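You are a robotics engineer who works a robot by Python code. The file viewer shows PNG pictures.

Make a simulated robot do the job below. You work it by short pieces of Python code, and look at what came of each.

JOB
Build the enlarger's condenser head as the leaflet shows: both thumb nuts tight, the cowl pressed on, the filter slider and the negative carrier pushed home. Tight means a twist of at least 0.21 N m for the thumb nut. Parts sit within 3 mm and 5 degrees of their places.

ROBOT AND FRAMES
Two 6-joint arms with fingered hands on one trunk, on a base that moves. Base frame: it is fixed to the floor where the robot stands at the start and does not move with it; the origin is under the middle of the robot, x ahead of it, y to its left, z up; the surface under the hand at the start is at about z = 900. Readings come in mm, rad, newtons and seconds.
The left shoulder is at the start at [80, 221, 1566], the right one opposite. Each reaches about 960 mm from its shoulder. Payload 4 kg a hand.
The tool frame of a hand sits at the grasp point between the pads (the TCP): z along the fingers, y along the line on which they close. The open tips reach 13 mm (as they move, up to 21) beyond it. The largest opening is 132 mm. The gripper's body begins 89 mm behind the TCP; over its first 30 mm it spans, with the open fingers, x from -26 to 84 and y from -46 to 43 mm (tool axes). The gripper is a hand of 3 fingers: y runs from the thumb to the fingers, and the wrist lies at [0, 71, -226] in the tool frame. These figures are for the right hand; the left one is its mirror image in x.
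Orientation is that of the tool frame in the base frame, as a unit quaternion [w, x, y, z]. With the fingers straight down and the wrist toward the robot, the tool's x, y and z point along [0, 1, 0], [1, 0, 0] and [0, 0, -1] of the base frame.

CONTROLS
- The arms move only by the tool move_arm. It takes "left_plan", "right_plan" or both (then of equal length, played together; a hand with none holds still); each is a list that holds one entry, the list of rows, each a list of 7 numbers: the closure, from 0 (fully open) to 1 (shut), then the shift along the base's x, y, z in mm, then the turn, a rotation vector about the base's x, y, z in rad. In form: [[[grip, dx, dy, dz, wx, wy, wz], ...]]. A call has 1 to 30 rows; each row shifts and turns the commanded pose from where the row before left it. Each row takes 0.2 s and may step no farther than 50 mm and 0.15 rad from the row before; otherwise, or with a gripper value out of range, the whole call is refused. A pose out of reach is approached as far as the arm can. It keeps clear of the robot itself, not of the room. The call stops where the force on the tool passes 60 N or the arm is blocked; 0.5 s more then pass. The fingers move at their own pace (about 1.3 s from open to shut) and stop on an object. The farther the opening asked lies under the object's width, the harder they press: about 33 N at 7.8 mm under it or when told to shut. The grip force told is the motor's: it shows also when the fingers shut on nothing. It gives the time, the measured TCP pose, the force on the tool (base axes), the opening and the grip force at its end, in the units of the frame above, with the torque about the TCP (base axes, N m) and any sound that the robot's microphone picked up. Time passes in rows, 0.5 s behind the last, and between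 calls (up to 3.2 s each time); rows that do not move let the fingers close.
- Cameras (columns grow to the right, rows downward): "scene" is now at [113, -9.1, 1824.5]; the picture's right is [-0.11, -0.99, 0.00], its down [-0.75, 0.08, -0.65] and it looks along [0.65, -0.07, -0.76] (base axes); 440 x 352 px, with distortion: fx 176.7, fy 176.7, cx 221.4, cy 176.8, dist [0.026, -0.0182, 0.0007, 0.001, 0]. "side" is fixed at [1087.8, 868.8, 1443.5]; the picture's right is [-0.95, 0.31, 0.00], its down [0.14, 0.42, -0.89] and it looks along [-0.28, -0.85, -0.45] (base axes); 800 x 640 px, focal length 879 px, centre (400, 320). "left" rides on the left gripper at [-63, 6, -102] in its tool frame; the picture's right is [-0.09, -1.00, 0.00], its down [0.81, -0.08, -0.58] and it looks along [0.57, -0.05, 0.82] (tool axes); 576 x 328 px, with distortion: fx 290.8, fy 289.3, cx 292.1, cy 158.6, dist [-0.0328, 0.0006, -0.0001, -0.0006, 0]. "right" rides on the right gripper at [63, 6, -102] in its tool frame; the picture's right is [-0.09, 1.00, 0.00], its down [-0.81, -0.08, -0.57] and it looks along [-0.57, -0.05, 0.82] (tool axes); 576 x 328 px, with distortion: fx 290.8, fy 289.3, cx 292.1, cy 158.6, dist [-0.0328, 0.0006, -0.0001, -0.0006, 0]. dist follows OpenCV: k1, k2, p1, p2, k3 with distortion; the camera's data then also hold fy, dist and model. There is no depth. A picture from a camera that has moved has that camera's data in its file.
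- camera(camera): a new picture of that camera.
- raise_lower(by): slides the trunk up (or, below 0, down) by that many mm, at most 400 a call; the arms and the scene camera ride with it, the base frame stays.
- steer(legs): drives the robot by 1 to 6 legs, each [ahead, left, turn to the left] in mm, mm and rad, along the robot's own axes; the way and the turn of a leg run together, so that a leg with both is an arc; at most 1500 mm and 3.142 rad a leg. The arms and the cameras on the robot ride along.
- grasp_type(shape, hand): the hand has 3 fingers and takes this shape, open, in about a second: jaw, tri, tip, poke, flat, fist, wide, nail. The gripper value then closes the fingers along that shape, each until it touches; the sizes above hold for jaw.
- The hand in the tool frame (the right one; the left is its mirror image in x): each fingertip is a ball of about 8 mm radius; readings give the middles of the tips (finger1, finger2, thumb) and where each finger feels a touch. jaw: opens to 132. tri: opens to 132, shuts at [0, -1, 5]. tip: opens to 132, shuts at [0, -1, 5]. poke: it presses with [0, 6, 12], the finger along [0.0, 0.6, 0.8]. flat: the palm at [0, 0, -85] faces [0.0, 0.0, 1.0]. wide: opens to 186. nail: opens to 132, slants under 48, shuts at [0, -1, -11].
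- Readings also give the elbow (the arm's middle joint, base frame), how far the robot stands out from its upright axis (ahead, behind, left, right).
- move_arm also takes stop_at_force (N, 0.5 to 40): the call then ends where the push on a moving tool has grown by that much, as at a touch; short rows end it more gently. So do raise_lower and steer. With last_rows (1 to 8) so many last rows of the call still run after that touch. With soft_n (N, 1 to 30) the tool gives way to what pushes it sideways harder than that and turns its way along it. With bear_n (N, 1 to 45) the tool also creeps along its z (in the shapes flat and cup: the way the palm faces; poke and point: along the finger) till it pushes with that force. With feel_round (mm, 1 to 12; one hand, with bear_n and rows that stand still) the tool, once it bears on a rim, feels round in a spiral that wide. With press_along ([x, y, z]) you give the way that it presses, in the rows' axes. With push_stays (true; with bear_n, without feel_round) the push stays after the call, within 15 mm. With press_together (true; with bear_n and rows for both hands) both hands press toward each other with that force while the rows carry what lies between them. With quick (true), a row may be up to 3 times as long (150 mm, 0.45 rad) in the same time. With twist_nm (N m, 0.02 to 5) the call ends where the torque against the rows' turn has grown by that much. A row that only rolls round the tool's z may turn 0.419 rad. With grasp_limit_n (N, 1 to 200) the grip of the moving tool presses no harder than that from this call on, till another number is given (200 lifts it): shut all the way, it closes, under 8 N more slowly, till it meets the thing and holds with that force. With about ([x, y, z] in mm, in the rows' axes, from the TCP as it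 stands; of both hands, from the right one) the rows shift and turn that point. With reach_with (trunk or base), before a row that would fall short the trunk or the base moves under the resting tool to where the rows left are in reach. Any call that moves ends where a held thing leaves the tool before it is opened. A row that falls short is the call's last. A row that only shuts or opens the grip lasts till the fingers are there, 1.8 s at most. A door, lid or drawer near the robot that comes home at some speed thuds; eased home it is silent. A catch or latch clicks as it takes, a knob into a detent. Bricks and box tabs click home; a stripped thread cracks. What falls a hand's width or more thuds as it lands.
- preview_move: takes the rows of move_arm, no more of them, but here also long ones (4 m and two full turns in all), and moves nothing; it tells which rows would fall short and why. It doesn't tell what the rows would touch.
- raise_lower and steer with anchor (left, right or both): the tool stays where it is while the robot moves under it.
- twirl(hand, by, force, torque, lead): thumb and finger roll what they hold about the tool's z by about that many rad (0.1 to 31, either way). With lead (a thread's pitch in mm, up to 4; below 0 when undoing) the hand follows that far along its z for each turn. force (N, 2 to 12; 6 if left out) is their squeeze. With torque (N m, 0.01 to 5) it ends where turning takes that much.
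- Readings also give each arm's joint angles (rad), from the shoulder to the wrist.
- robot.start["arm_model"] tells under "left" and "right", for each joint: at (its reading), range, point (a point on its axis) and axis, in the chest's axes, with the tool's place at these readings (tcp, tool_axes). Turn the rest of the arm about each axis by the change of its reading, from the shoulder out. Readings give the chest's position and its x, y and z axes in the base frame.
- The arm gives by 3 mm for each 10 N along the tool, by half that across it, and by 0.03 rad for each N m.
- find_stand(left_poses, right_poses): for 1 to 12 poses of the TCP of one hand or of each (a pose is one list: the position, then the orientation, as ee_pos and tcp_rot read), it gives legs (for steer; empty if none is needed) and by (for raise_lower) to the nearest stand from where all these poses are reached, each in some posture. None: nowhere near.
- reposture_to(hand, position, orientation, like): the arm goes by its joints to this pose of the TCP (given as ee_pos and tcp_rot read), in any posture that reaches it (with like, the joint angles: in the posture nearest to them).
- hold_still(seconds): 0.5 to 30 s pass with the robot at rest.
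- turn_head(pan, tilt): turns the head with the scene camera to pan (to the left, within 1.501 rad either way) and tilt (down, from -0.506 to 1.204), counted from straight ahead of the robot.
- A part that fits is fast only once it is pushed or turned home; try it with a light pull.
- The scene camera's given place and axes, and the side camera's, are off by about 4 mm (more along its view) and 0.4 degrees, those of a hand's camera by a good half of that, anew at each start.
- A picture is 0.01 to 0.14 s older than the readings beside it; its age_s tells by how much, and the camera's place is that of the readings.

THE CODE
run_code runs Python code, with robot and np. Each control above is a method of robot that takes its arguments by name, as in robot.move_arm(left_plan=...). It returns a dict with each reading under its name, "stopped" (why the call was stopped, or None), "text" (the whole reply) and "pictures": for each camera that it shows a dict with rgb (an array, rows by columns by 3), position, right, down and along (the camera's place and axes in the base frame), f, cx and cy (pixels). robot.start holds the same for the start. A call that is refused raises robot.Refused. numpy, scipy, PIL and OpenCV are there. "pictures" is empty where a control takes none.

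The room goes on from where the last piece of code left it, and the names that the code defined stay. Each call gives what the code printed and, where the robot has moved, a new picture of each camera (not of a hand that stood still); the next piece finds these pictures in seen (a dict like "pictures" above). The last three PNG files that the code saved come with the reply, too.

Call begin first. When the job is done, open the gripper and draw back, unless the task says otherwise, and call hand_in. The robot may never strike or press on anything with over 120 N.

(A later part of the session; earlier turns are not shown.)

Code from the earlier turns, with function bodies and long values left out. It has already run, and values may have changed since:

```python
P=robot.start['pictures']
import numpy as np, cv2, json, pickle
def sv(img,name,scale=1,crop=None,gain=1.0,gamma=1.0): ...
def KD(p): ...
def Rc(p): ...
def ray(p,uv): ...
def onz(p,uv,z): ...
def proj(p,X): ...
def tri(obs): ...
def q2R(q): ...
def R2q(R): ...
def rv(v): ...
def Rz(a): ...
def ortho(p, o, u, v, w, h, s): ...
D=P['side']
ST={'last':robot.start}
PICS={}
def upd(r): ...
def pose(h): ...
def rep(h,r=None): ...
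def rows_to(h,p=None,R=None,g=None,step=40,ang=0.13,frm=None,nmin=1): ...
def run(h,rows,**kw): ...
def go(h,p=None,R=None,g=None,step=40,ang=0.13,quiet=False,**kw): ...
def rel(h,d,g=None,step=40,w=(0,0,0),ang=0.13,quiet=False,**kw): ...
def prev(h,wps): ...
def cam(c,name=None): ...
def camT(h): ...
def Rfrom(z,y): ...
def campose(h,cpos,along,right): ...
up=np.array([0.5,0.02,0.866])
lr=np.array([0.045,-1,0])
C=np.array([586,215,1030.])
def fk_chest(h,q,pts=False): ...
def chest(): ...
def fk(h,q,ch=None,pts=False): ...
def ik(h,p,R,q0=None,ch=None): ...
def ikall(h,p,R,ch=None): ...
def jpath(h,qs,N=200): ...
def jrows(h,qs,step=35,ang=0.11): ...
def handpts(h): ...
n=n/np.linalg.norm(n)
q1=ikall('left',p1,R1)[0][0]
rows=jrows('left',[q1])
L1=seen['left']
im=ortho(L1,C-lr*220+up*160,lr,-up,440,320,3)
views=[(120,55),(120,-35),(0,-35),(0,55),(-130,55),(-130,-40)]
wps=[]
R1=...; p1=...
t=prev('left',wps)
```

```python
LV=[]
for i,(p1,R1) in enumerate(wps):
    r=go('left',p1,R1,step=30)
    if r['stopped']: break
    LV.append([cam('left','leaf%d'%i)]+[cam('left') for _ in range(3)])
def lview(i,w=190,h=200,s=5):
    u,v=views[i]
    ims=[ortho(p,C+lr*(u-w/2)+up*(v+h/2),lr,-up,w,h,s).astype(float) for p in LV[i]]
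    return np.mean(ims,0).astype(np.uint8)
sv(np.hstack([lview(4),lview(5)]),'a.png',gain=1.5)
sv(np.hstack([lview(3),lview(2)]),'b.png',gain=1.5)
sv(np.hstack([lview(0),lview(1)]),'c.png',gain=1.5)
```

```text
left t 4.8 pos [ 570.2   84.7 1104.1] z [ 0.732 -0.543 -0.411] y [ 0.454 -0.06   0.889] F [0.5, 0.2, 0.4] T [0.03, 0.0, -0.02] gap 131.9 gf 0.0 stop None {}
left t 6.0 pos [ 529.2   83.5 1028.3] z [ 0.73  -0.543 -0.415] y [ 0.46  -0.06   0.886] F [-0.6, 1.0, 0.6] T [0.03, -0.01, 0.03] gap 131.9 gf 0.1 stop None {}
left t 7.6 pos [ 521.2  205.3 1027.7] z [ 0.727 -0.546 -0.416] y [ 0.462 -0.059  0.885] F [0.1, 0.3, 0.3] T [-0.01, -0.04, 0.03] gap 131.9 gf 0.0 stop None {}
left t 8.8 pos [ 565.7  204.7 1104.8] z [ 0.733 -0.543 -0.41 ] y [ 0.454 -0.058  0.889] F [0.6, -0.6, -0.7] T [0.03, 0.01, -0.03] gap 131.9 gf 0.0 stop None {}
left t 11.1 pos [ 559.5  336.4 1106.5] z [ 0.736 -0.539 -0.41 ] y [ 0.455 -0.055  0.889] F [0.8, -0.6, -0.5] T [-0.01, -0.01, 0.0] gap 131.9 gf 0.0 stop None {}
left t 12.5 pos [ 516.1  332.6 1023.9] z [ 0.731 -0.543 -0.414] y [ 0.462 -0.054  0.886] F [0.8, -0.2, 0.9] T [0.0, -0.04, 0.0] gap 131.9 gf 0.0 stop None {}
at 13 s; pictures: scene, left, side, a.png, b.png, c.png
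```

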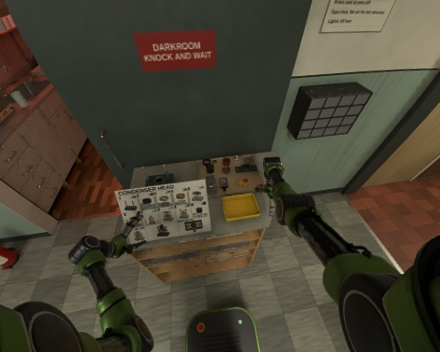

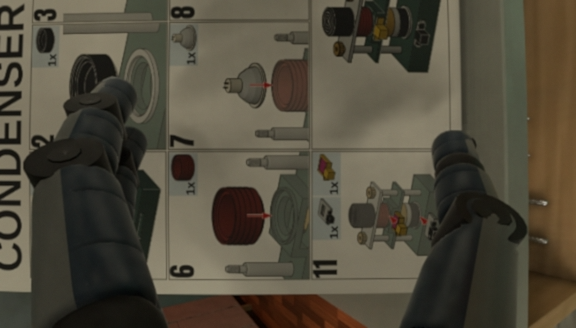

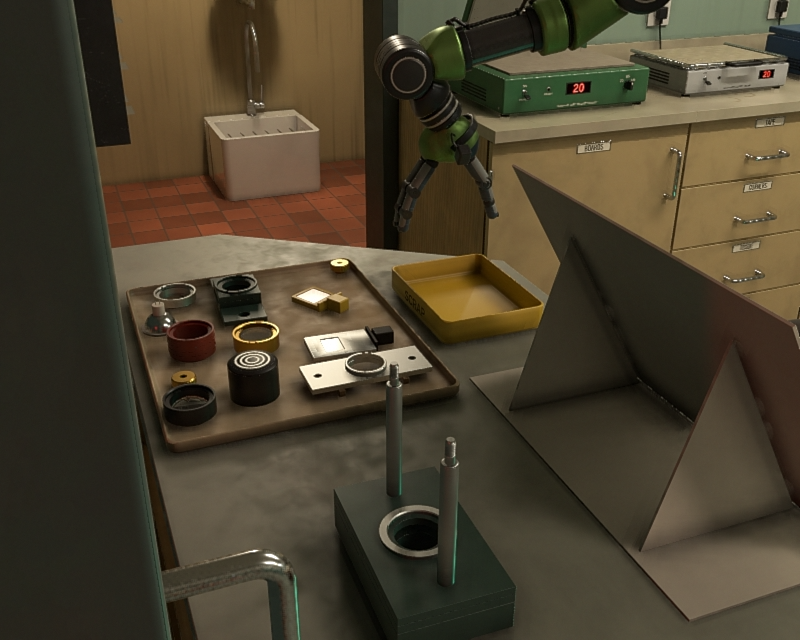

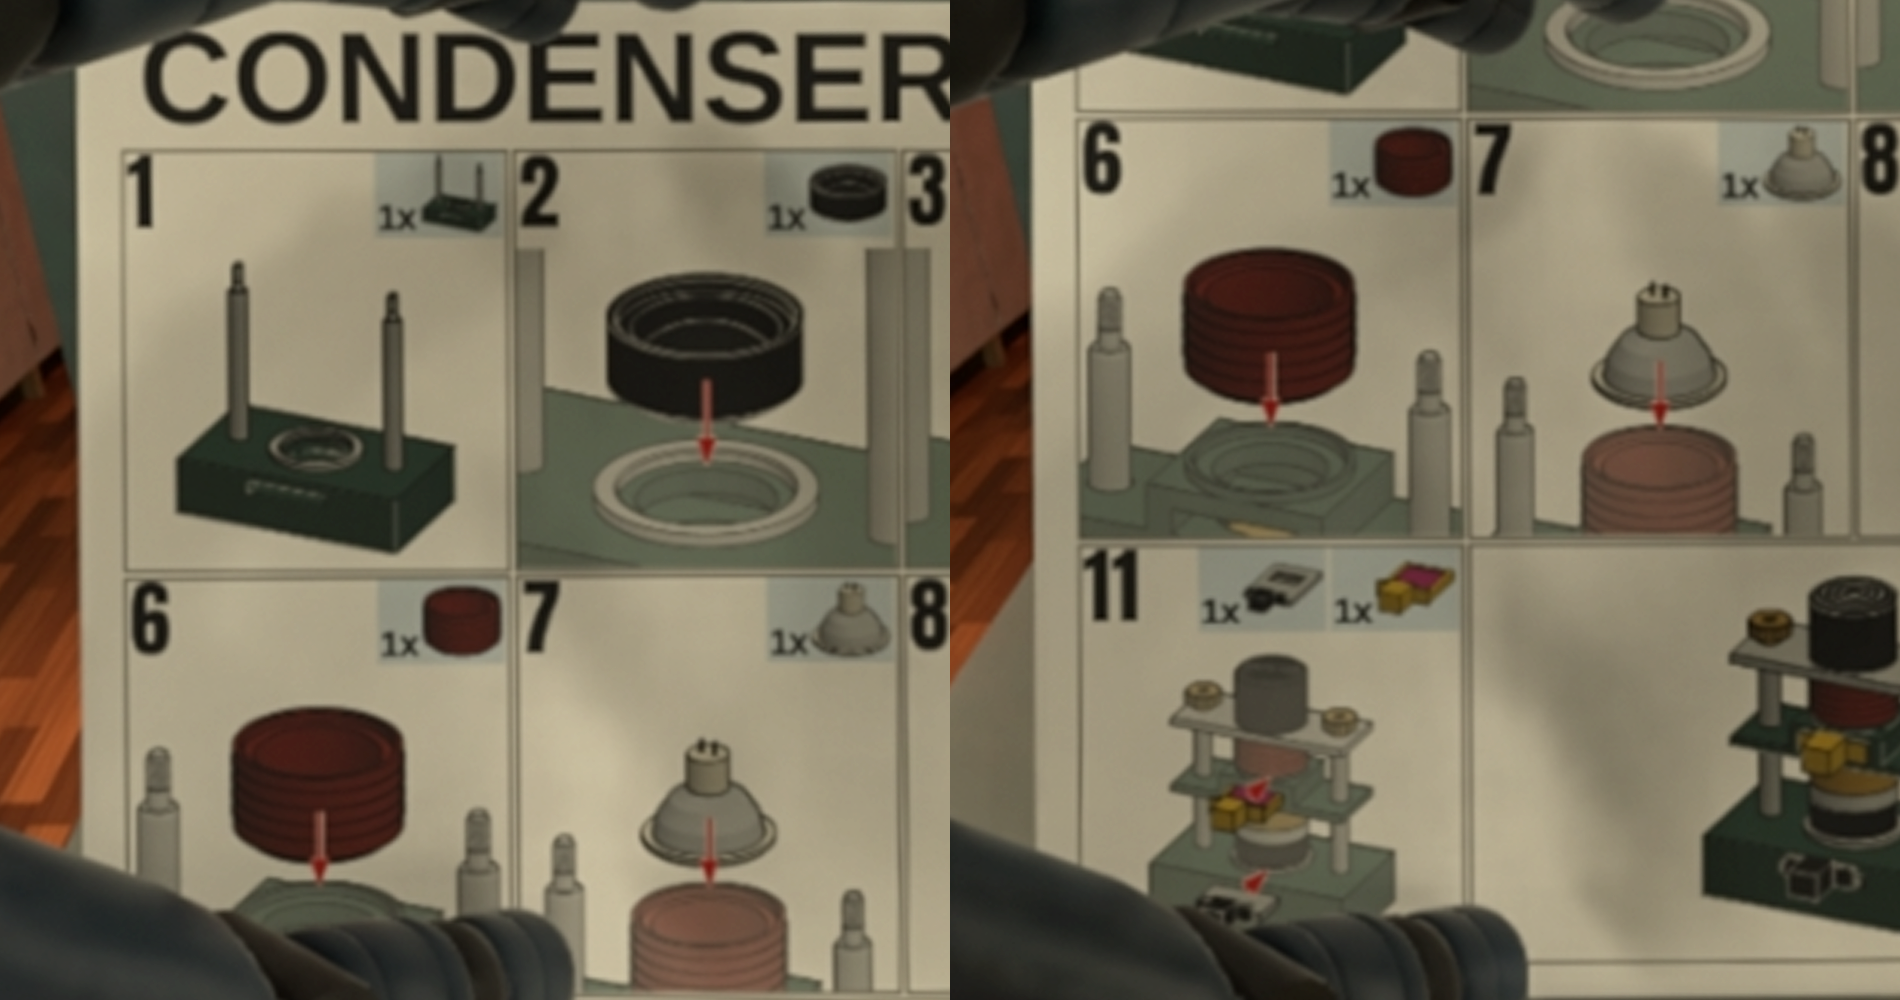

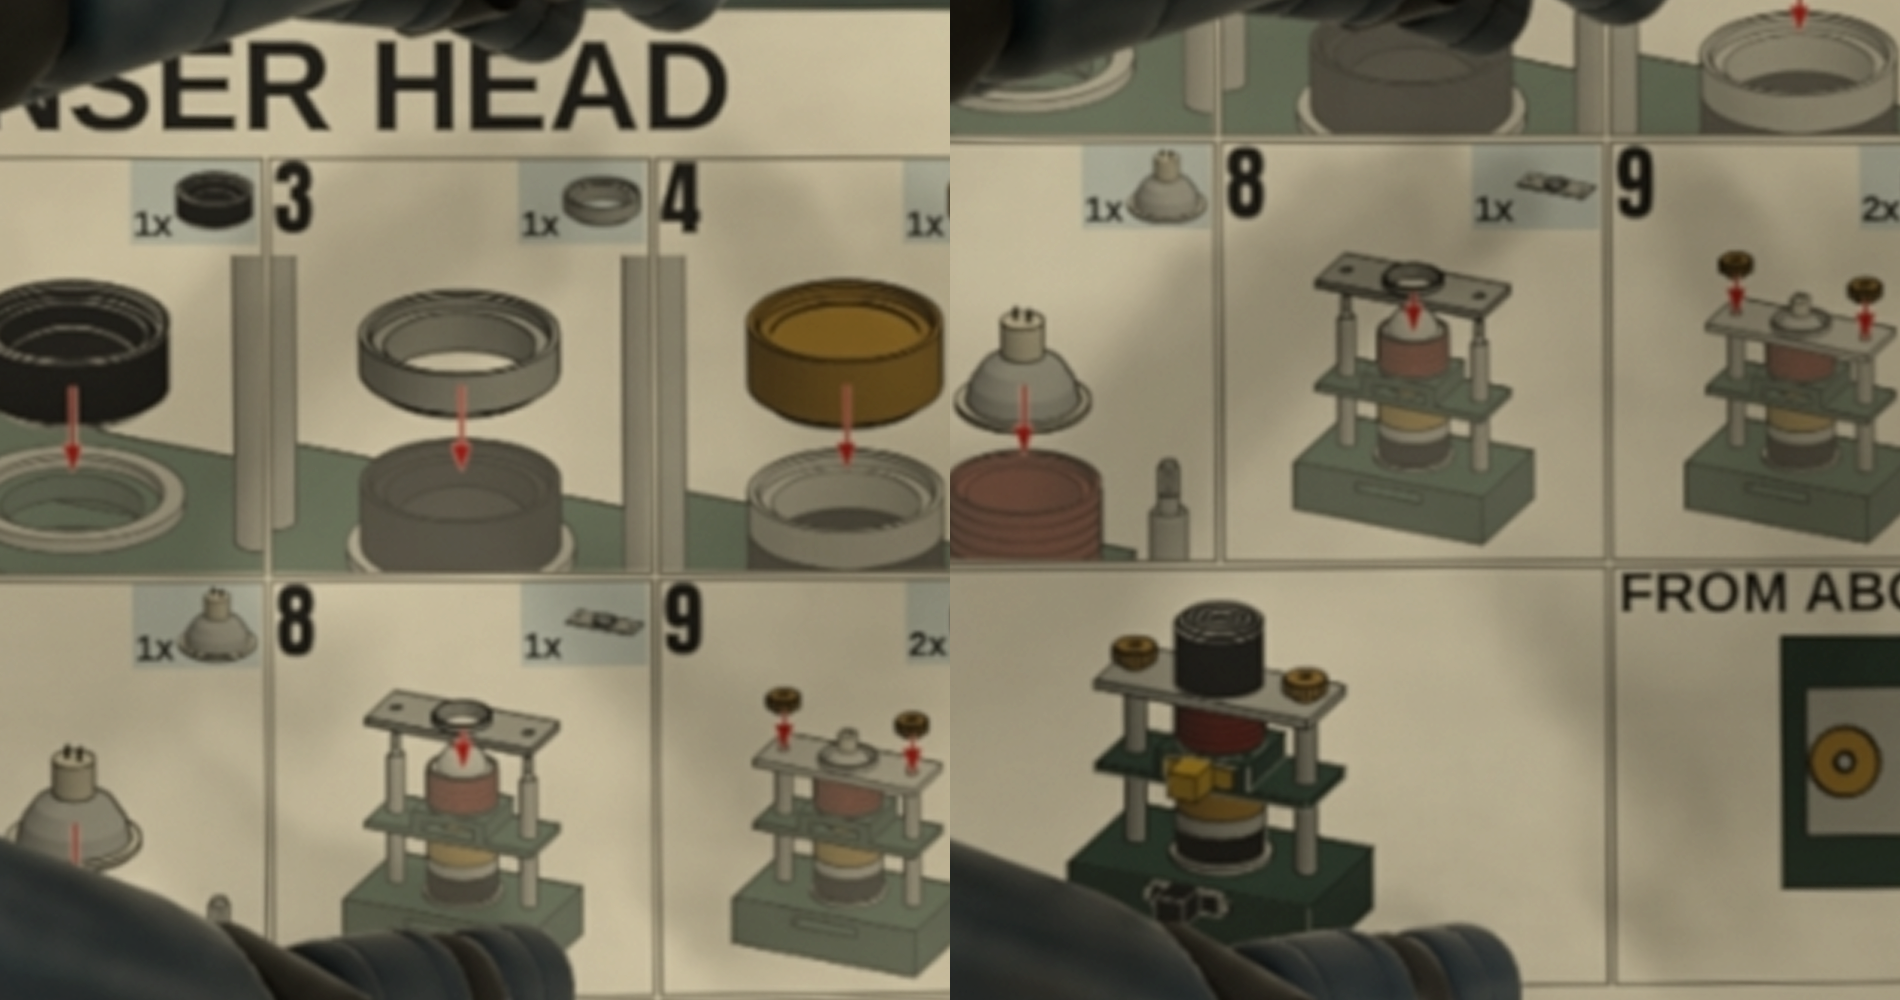

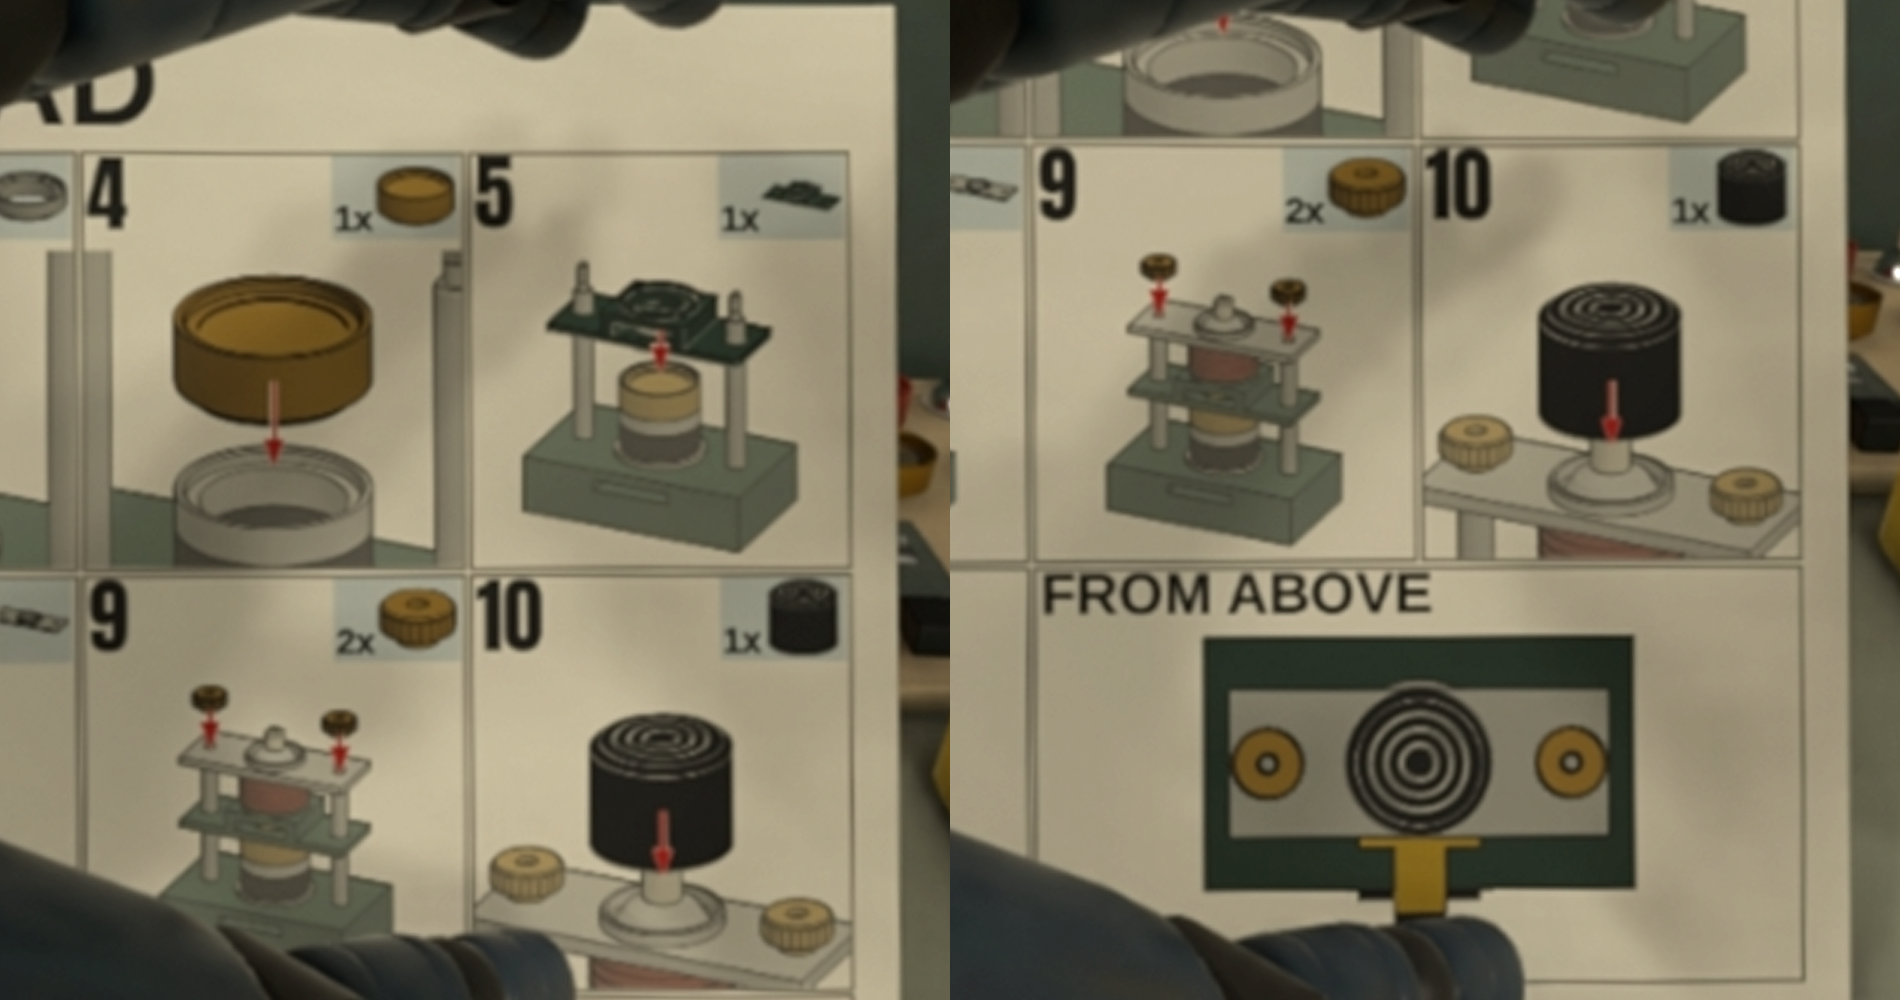

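```python
S=cam('scene','S1')
sv(S['rgb'],'a.png',4,(60,120,380,352),gain=1.6)
for z in [0,150,300,400]: print(z,onz(S,(222,307),z),onz(S,(186,330),z),onz(S,(258,330),z))
print('cab foot',onz(S,(249,267),0),onz(S,(163,283),0))
print('door foot',onz(S,(290,180),0),onz(S,(300,165),0))
im=ortho(S,[1300,800,900],[0,-1,0],[-1,0,0],1600,1000,0.8); sv(im,'b.png',gain=1.6)
im=ortho(D,[1300,800,900],[0,-1,0],[-1,0,0],1600,1000,0.8); sv(im,'c.png',gain=1.3)
```

```text
0 [255.735 -29.029  -0.   ] [143.028 264.994   0.   ] [  82.635 -290.287    0.   ]
150 [243.992 -27.333 150.   ] [140.551 242.518 150.   ] [  85.123 -267.113  150.   ]
300 [232.25  -25.637 300.   ] [138.074 220.042 300.   ] [  87.612 -243.939  300.   ]
400 [224.421 -24.507 400.   ] [136.423 205.059 400.   ] [  89.27 -228.49  400.  ]
cab foot [ 528.301 -315.85    -0.   ] [484.565 475.307   0.   ]
door foot [ 1513.341 -1083.831     0.   ] [ 1768.063 -1326.026     0.   ]
at 13 s; pictures: a.png, b.png, c.png
```

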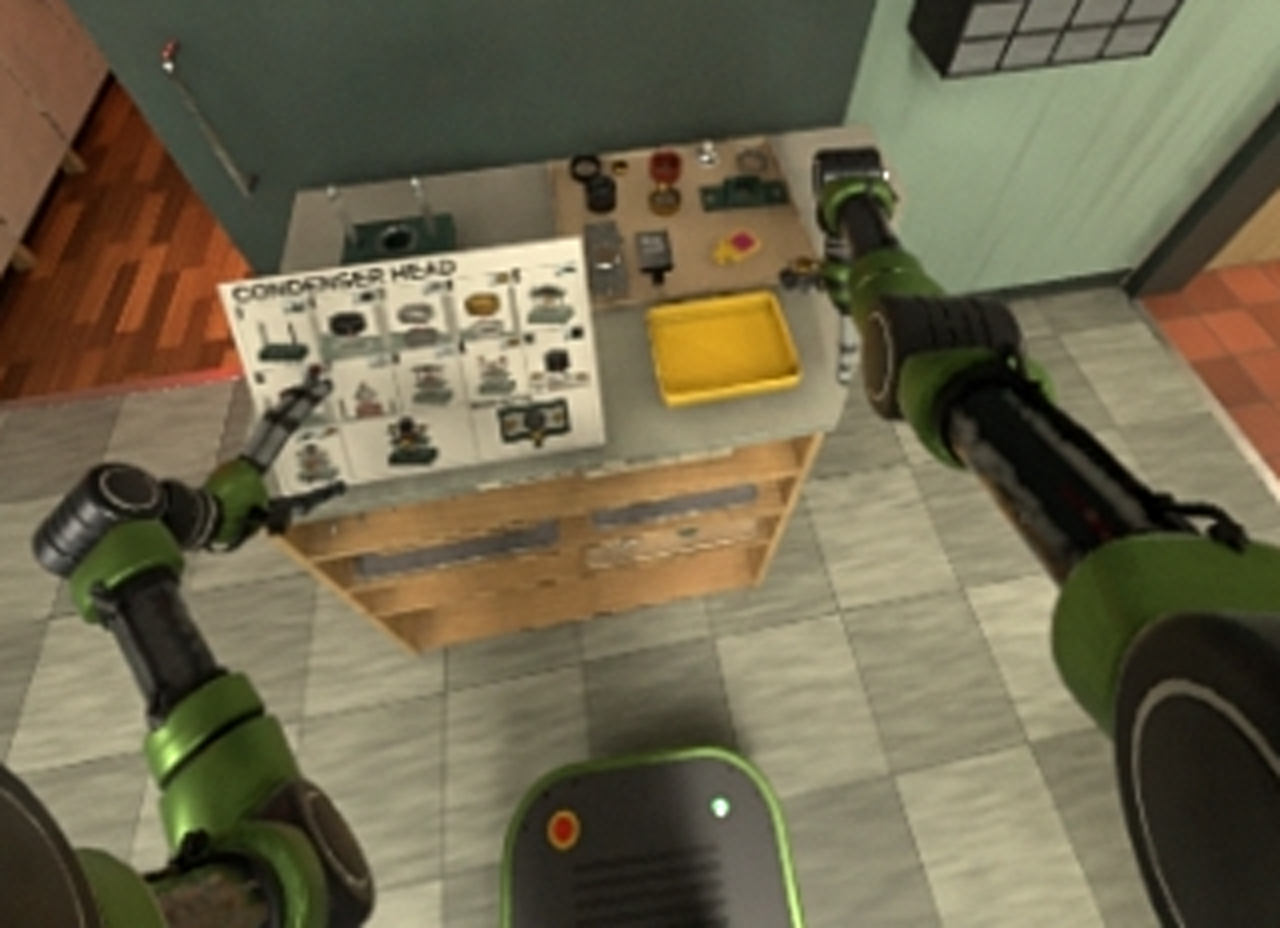

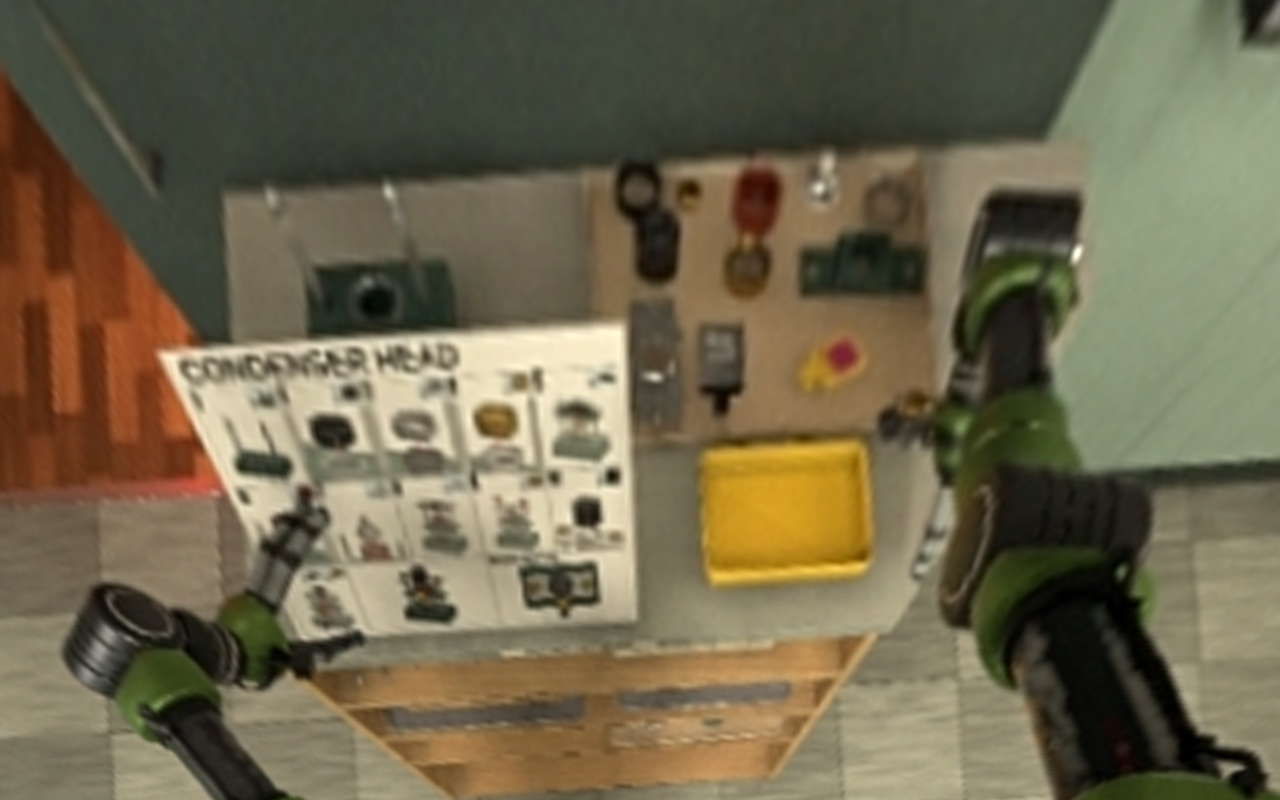

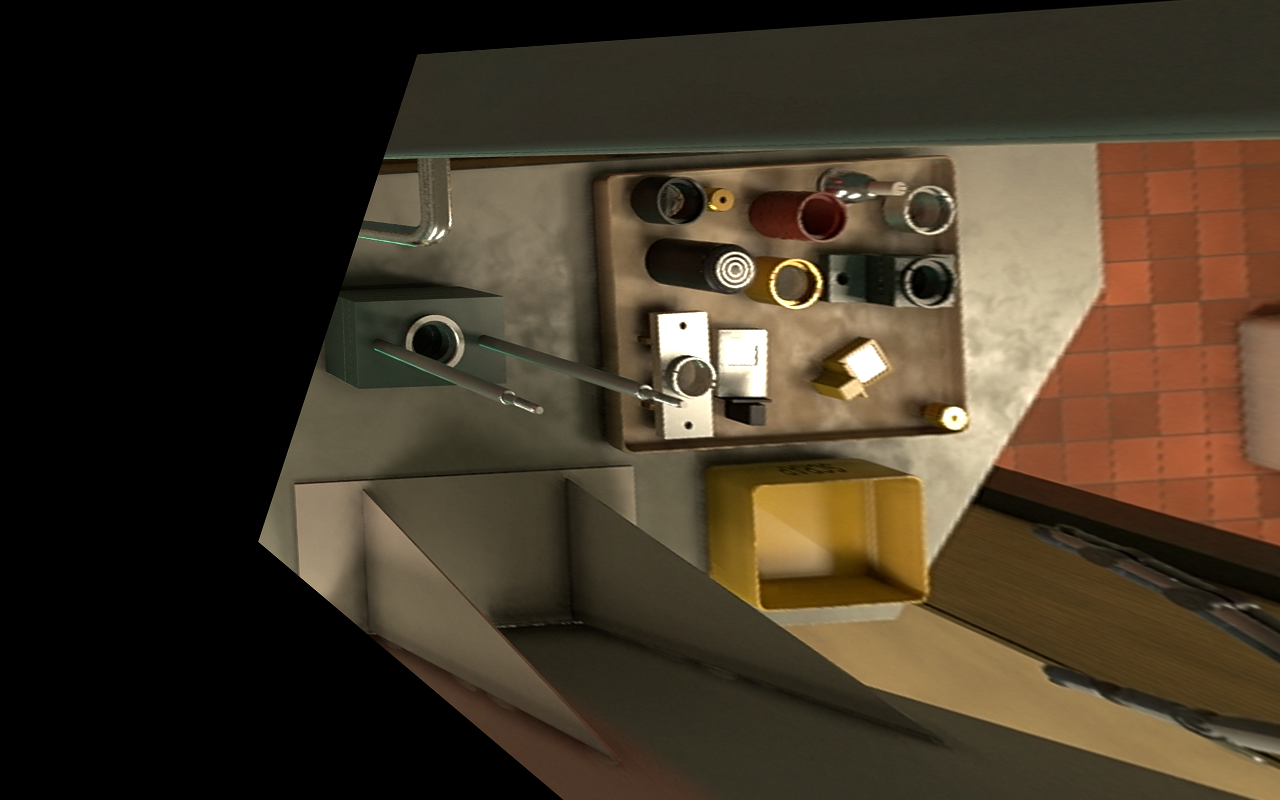

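```python
lib5 = r'''
LC=np.array([586,215,1030.]); LN=np.array([-0.866,-0.04,0.5]); LN/=np.linalg.norm(LN); LU=np.array([0.5,0.02,0.866]); LR=np.cross(LU,LN); LR*=np.sign(LR[1])*-1
def Ryaw(psi,tilt=0,tiltx=0):
    a=np.radians(psi); R=Rfrom([0,0,-1],[np.cos(a),np.sin(a),0])
    return R@rv([0,np.radians(tilt),0])@rv([np.radians(tiltx),0,0])
def yawof(R): return np.degrees(np.arctan2(R[1,1],R[0,1]))%360
def dleaf(X):
    d=X-LC; u=np.maximum(np.abs(d@LR)-212,0); v=d@LU; v=np.maximum(np.maximum(v-156,-150-v),0); w=np.maximum(np.abs(d@LN+2)-3,0)
    return np.sqrt(u*u+v*v+w*w)
def ddoor(X): return (1092-0.05*X[:,1])-X[:,0]
def body(h,q,ch=None):
    p,R,J=fk(h,q,ch,pts=True); s=-1 if h=='left' else 1
    W=p+R@np.array([0,71,-226.]); L=lambda a,b,n:np.linspace(a,b,n)
    pts=[L(J[1],J[3],10),L(J[3],J[3]*.55+J[5]*.45,6),L(J[3]*.55+J[5]*.45,J[5],8),[J[5]],L(J[5],p+R@np.array([0,0,-140.]),5),[p+R@np.array([0,0,-115.])],[p+R@np.array([65*s,5,-108.])]]
    rad=[60,55,42,58,42,48,25]
    X=np.vstack(pts); r=np.concatenate([[b]*len(a) for a,b in zip(pts,rad)])
    return X,r
def clear(h,q,ch=None):
    X,r=body(h,q,ch); return round((dleaf(X)-r).min()),round((ddoor(X)-r).min())
def mkchest(x,y,hd,z):
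    return np.array([x,y,z])+Rz(hd)@np.array([5.,-5,0]),Rz(hd)
def check(h,rows,verbose=False):
    p,R=pose(h); q=np.array(ST['last'][h+'_joint angles']); worst=[1e9,1e9,1e9,0]
    for r in rows:
        p=p+r[1:4]; R=rv(r[4:7])@R; q2,e,m=ik(h,p,R,q); c=clear(h,q2); dq=np.abs(q2-q).max(); q=q2
        worst=[min(worst[0],c[0]),min(worst[1],c[1]),min(worst[2],round(m,2)),max(worst[3],round(e,1))]
        if verbose: print(p,q,c,round(e,1))
    return worst,q
'''
open('lib5.py','w').write(lib5); exec(lib5)
print(LR)
T={'black':(1045,5,915),'spacer':(1040,-310,910),'brass':(950,-135,915),'bridge':(950,-285,920),'red':(1030,-145,920),'lamp':(1055,-225,930),'plate':(830,-20,920),'nutA':(1050,-58,910),'nutB':(780,-345,910),'cowl':(965,-22,930),'carrier':(790,-100,910),'filter':(820,-220,910),'base':(883,308,960),'nutL':(880,369,1070),'nutR':(885,247,1070)}
for (x,y,hd) in [(195,60,50)]:
  hd=np.radians(hd); print('shoulder',np.array([x,y,0])+Rz(hd)@[80,-225,0])
  for k,t in T.items():
    o=[]
    for psi in [90,135,150,183]:
      for z in [1585,1500,1420,1340]:
        ch=mkchest(x,y,hd,z)
        q,e,m=ik('right',np.array(t),Ryaw(psi),[0.5,0.6,0,0.6,0,-1.2,-2.0],ch)
        q2,e2,m2=ik('right',np.array(t),Ryaw(psi),[0.5,0.6,0,0.6,0,-1.2,2.0],ch)
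        if e2<e: q,e,m=q2,e2,m2
        if e<1 and m>0.1: o.append((psi,z,round(m,2),round(q[6],1),clear('right',q,ch)));break
    print(k,[(a,b,float(c),float(d),e) for a,b,c,d,e in o])
```

```text
[ 0.045 -0.999 -0.003]
shoulder [418.783 -23.344   0.   ]
black [(90, 1420, 0.34, -1.4, (-24, -15)), (135, 1500, 0.83, -2.0, (-10, -1)), (150, 1585, 0.18, -1.9, (118, -1))]
spacer [(90, 1420, 0.41, -1.7, (95, 6)), (135, 1500, 0.38, -2.5, (127, 20)), (183, 1500, 0.18, 2.2, (174, 20))]
brass [(90, 1585, 0.71, -1.4, (47, 87)), (135, 1585, 0.76, -2.2, (23, 101)), (150, 1585, 0.39, -2.6, (26, 101)), (183, 1585, 0.31, 2.7, (45, 101))]
bridge [(90, 1585, 0.43, -1.5, (135, 95)), (135, 1585, 0.44, -2.6, (103, 108)), (183, 1585, 0.47, 2.3, (127, 108))]
red [(90, 1500, 0.56, -1.5, (50, 8)), (135, 1585, 0.41, -2.0, (103, 21)), (150, 1585, 0.51, -2.5, (88, 21)), (183, 1585, 0.37, 2.6, (96, 21))]
lamp [(90, 1420, 0.59, -1.7, (46, -13)), (135, 1500, 0.58, -2.4, (62, 0)), (150, 1500, 0.2, -2.8, (61, 0)), (183, 1500, 0.42, 2.6, (78, 0))]
plate [(90, 1585, 0.4, -1.4, (-28, 202)), (135, 1585, 0.89, -2.0, (-40, 215)), (150, 1585, 0.66, -2.3, (-33, 215))]
nutA [(90, 1420, 0.41, 1.6, (-22, -17)), (135, 1500, 0.81, -2.1, (-5, -3)), (150, 1500, 0.55, -2.5, (-11, -3)), (183, 1585, 0.14, 2.9, (104, -3))]
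nutB [(90, 1585, 0.38, -2.0, (116, 268)), (150, 1585, 0.21, 2.8, (139, 281)), (183, 1585, 0.15, 2.0, (154, 281))]
cowl [(90, 1585, 0.57, -1.3, (51, 67)), (135, 1585, 0.97, -2.0, (2, 80)), (150, 1585, 0.66, -2.3, (-6, 80))]
carrier [(90, 1585, 0.42, 1.6, (-7, 246)), (135, 1585, 0.75, -2.3, (7, 259)), (150, 1585, 0.39, -2.6, (19, 259)), (183, 1585, 0.3, 2.7, (49, 259))]
filter [(90, 1585, 0.69, -1.7, (50, 222)), (135, 1585, 0.39, -2.6, (70, 235)), (183, 1585, 0.44, 2.3, (98, 235))]
base [(135, 1585, 0.61, -1.5, (31, 146)), (150, 1585, 0.75, -1.7, (17, 146)), (183, 1585, 0.68, -2.3, (1, 146))]
nutL [(90, 1585, 0.11, -0.8, (129, 132)), (135, 1585, 0.36, -1.6, (87, 146)), (150, 1585, 0.5, -1.8, (75, 146)), (183, 1585, 0.63, -2.4, (59, 146))]
nutR [(135, 1585, 0.34, -1.8, (50, 147)), (150, 1585, 0.49, -2.0, (45, 147)), (183, 1585, 0.41, -2.6, (42, 147))]
at 13 s; pictures: none, as the robot has not moved
```

```python
rel('left',LN*90)
ql=[0.25,-0.35,0,2.1,0,-1.6,0]
for q in jpath('left',[ql],6):
    p,R,J=fk('left',q,pts=True); H=handpts('left')@R.T+p
    print(p, round(((H-C)@n).min()), round(H[:,2].min()), J[3],J[5])
rows=jrows('left',[ql]); t=robot.preview_move(left_plan=[rows])['text']; print(t)
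if 'every row' in t: run('left',rows); rep('left')
rows=rows_to('right',[560,-400,1080],Ryaw(100)); print(check('right',rows)); print(robot.preview_move(right_plan=[rows])['text'])
```

```text
left t 14.4 pos [ 440.5  329.7 1067.7] z [ 0.729 -0.544 -0.416] y [ 0.464 -0.056  0.884] F [-0.1, -0.1, -0.4] T [-0.04, 0.03, 0.03] gap 131.9 gf 0.1 stop None {}
[ 437.641  330.216 1068.241] 120 986 [  64.285  205.234 1189.694] [ 305.103  448.604 1224.234]
[ 446.247  320.932 1048.143] 95 970 [  51.618  198.098 1190.817] [ 317.473  414.175 1223.179]
[ 449.816  315.249 1032.369] 81 958 [  37.396  193.642 1192.474] [ 325.196  379.857 1222.657]
[ 449.507  312.735 1022.315] 77 950 [  22.08   192.109 1194.663] [ 328.47   346.241 1222.667]
[ 446.444  312.532 1018.804] 80 948 [   6.165  193.666 1197.382] [ 327.567  313.872 1223.204]
[ 441.538  313.519 1022.021] 84 950 [  -9.833  198.403 1200.627] [ 322.823  283.24  1224.266]
every row is in reach
left fingertips at the last pose, as now bent (base frame): [[496.0, 314.0, 1074.0], [491.0, 338.0, 1074.0], [397.0, 302.0, 962.0]]
left t 16.5 pos [ 443.7  313.3 1021. ] z [ 0.731  0.18  -0.659] y [0.639 0.159 0.753] F [-0.4, -0.3, -0.6] T [0.01, 0.0, -0.01] gap 131.9 gf 0.0 stop None {}
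([239, 356, np.float64(0.0), np.float64(16.2)], array([ 0.231,  0.3  ,  0.   ,  1.635, -0.632, -1.607, -2.108]))
right hand would fall short: row 1, 2, 3, 4, 5, 6, 7, 8, 9, 10, 11 (row 1: joint 5 at its end (1 is at the shoulder); short by 9.0 mm and 0.105 rad; another posture of the arm reaches the last pose; with reach_with the robot looks for a place from which the rows are in reach)
right fingertips at the last pose, as now bent (base frame): [[532.0, -327.0, 1076.0], [556.0, -323.0, 1076.0], [570.0, -472.0, 1077.0]]
at 17 s; pictures: scene, left, side
```

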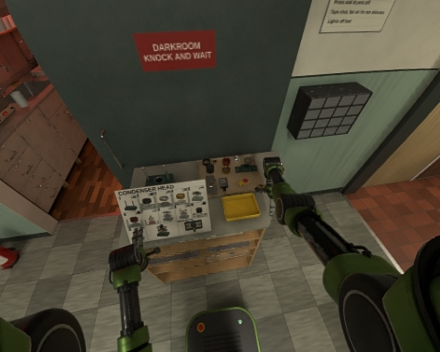

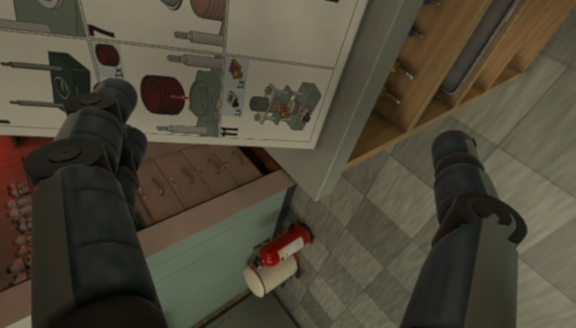

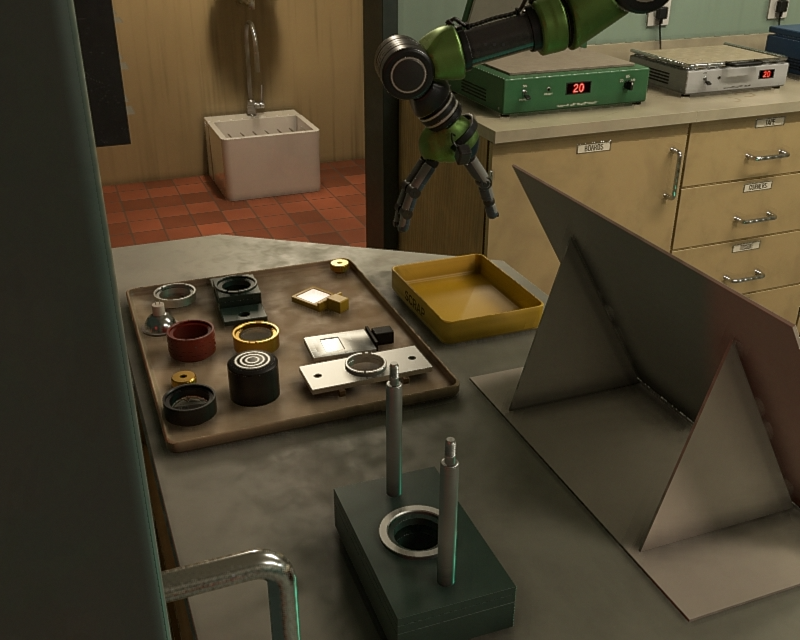

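```python
ims=[]
for pan,tilt in [(-1.3,0.9),(0,1.2),(1.3,0.9)]:
    upd(robot.turn_head(pan=pan,tilt=tilt)); p=cam('scene'); ims.append(p)
sv(np.hstack([p['rgb'] for p in ims]),'a.png',1.5,gain=1.5)
o=[ortho(p,[1200,1200,0],[0,-1,0],[-1,0,0],2400,2000,0.25) for p in ims]
sv(np.hstack(o),'b.png',gain=1.5)
o=ortho(ims[1],[600,500,280],[0,-1,0],[-1,0,0],1000,1000,0.8); sv(o,'c.png',gain=1.5)
upd(robot.turn_head(pan=-0.11,tilt=0.86));
```

```text
at 24 s; pictures: scene, side, a.png, b.png, c.png
```

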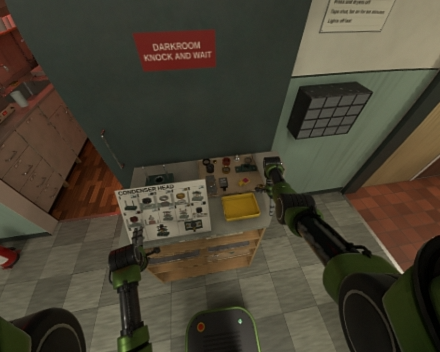

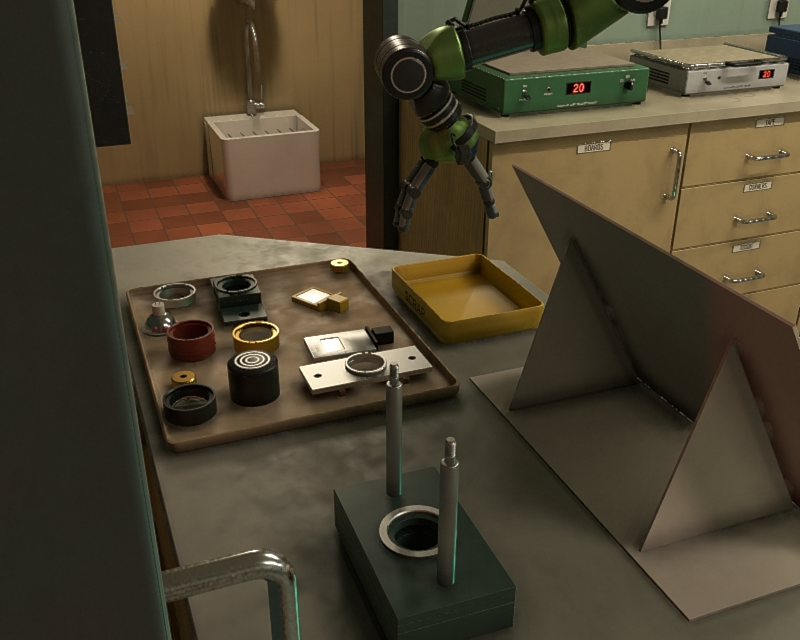

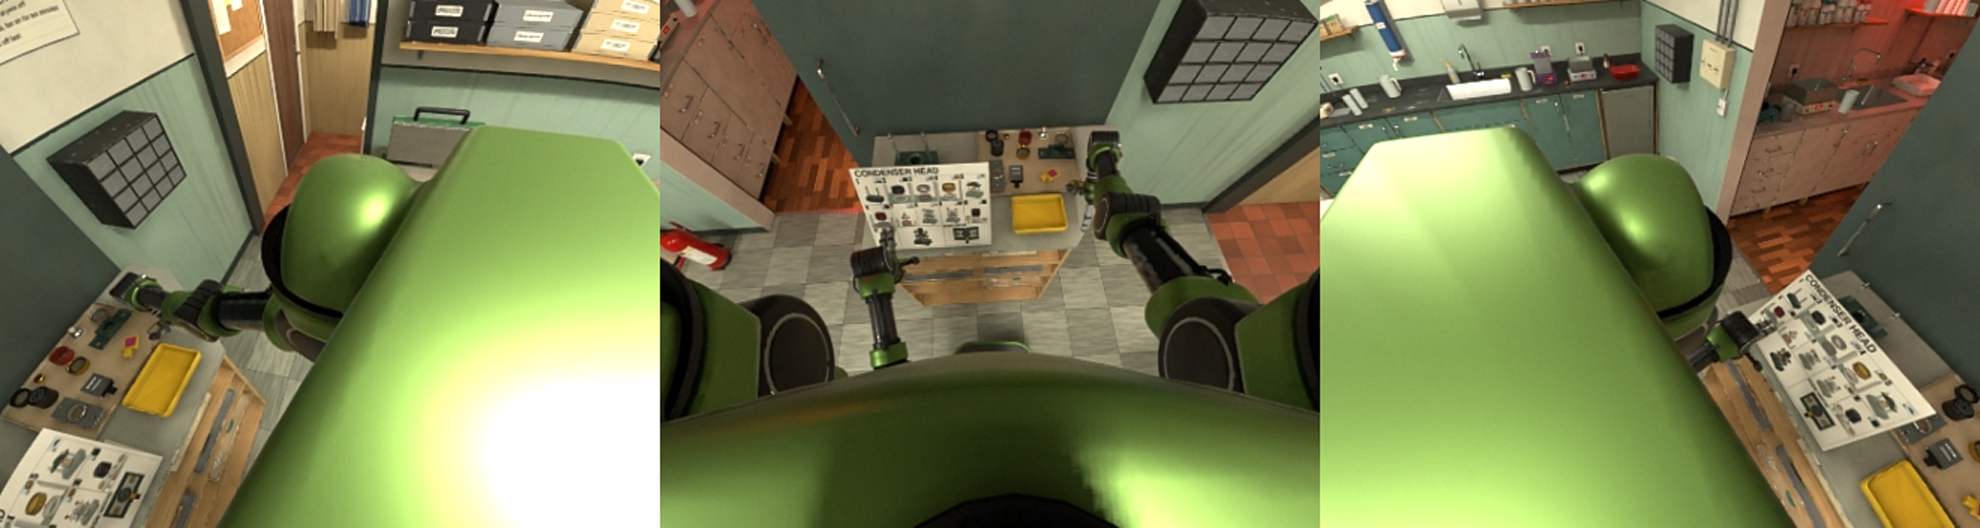

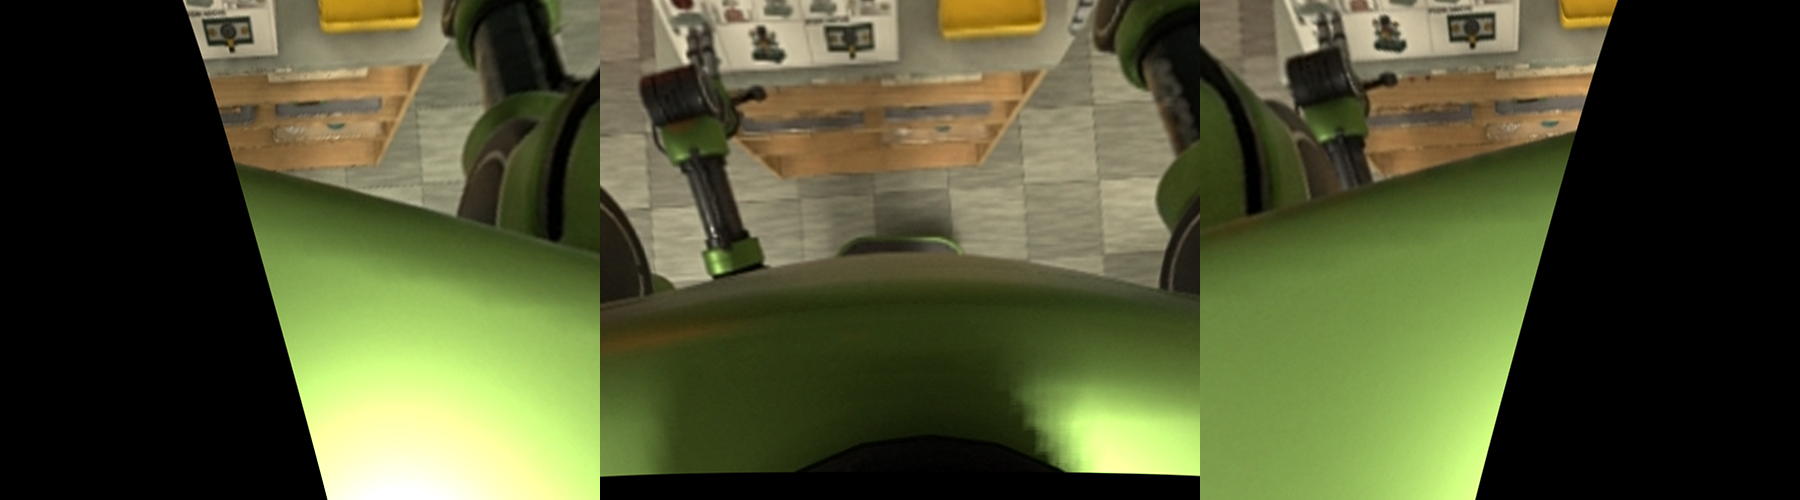

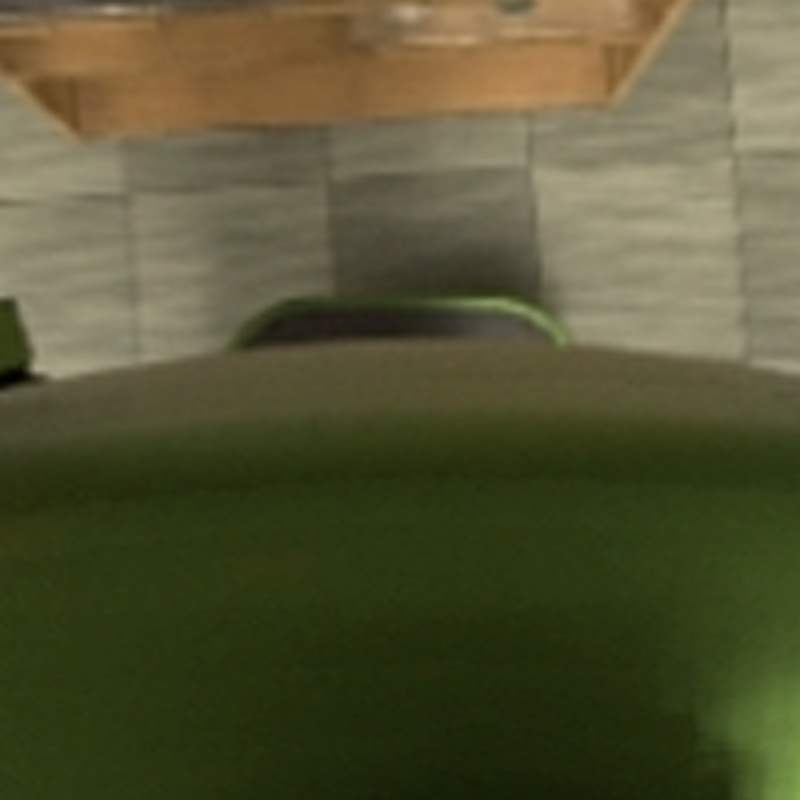

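```python
print('counter',onz(D,(492,135),900))
qr,e,m=ik('right',np.array([200,-640,1130.]),Ryaw(70),[1.2,0.4,0,1.2,-0.5,-1.2,-2.2]); print(qr,e,m)
qm=np.array(ST['last']['right_joint angles']); qm[3]+=0.25; qm[5]+=0.1
for q in jpath('right',[qm,qr],6):
    p,R,J=fk('right',q,pts=True); H=handpts('right')@R.T+p
    print(p, round(H[:,2].min()), J[3],J[5],clear('right',q))
rows=jrows('right',[qm,qr]); print(len(rows)); t=robot.preview_move(right_plan=[rows[:30]])['text']; print(t)
if 'every row' in t:
    r=run('right',rows); rep('right'); print(r['right_joint angles'])
```

```text
counter [  232.438 -1040.091   900.   ]
[ 1.184  0.102  0.     2.059 -0.447 -1.601 -2.55 ] 7.571746665757458e-11 0.40587226715694213
[ 621.336 -317.159  988.572] 975 [ 372.946 -266.877 1333.566] [ 691.809 -317.322 1214.264] (232, 358)
[ 642.578 -320.545 1000.541] 982 [ 372.946 -266.877 1333.566] [ 697.3   -318.19  1230.548] (235, 353)
[ 663.271 -323.834 1013.892] 989 [ 372.946 -266.877 1333.566] [ 701.98  -318.93  1247.089] (237, 348)
[ 683.325 -327.011 1028.601] 998 [ 372.946 -266.877 1333.566] [ 705.838 -319.54  1263.846] (240, 344)
[ 702.649 -330.062 1044.635] 1009 [ 372.946 -266.877 1333.566] [ 708.864 -320.018 1280.778] (242, 341)
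[ 721.158 -332.974 1061.956] 1021 [ 372.946 -266.877 1333.566] [ 711.05  -320.363 1297.842] (244, 339)
[ 721.158 -332.974 1061.956] 1021 [ 372.946 -266.877 1333.566] [ 711.05  -320.363 1297.842] (244, 339)
[ 686.081 -436.169 1065.661] 1016 [ 324.159 -313.029 1294.282] [ 645.971 -434.968 1298.671] (362, 410)
[ 607.307 -526.214 1074.539] 1022 [ 265.906 -338.985 1260.356] [ 553.692 -522.441 1304.794] (464, 506)
[ 492.698 -594.424 1085.562] 1040 [ 205.646 -342.948 1232.461] [ 444.614 -575.996 1316.337] (498, 618)
[ 352.81  -634.343 1101.619] 1071 [ 150.994 -325.759 1211.149] [ 330.698 -592.656 1333.317] (517, 733)
[ 200. -640. 1130.] 1117 [ 108.814 -290.791 1196.844] [ 224.117 -573.532 1355.639] (523, 839)
22
every row is in reach
right fingertips at the last pose, as now bent (base frame): [[214.0, -566.0, 1124.0], [237.0, -574.0, 1124.0], [175.0, -710.0, 1125.0]]
right t 29.5 pos [ 199.1 -639.5 1126.6] z [ 0.004 -0.001 -1.   ] y [0.343 0.939 0.001] F [-0.8, -0.8, 0.2] T [-0.04, 0.0, -0.04] gap 132.0 gf 0.1 stop None {}
[1.187, 0.096, 0.0, 2.061, -0.445, -1.597, -2.548]
at 29 s; pictures: scene, right, side
```

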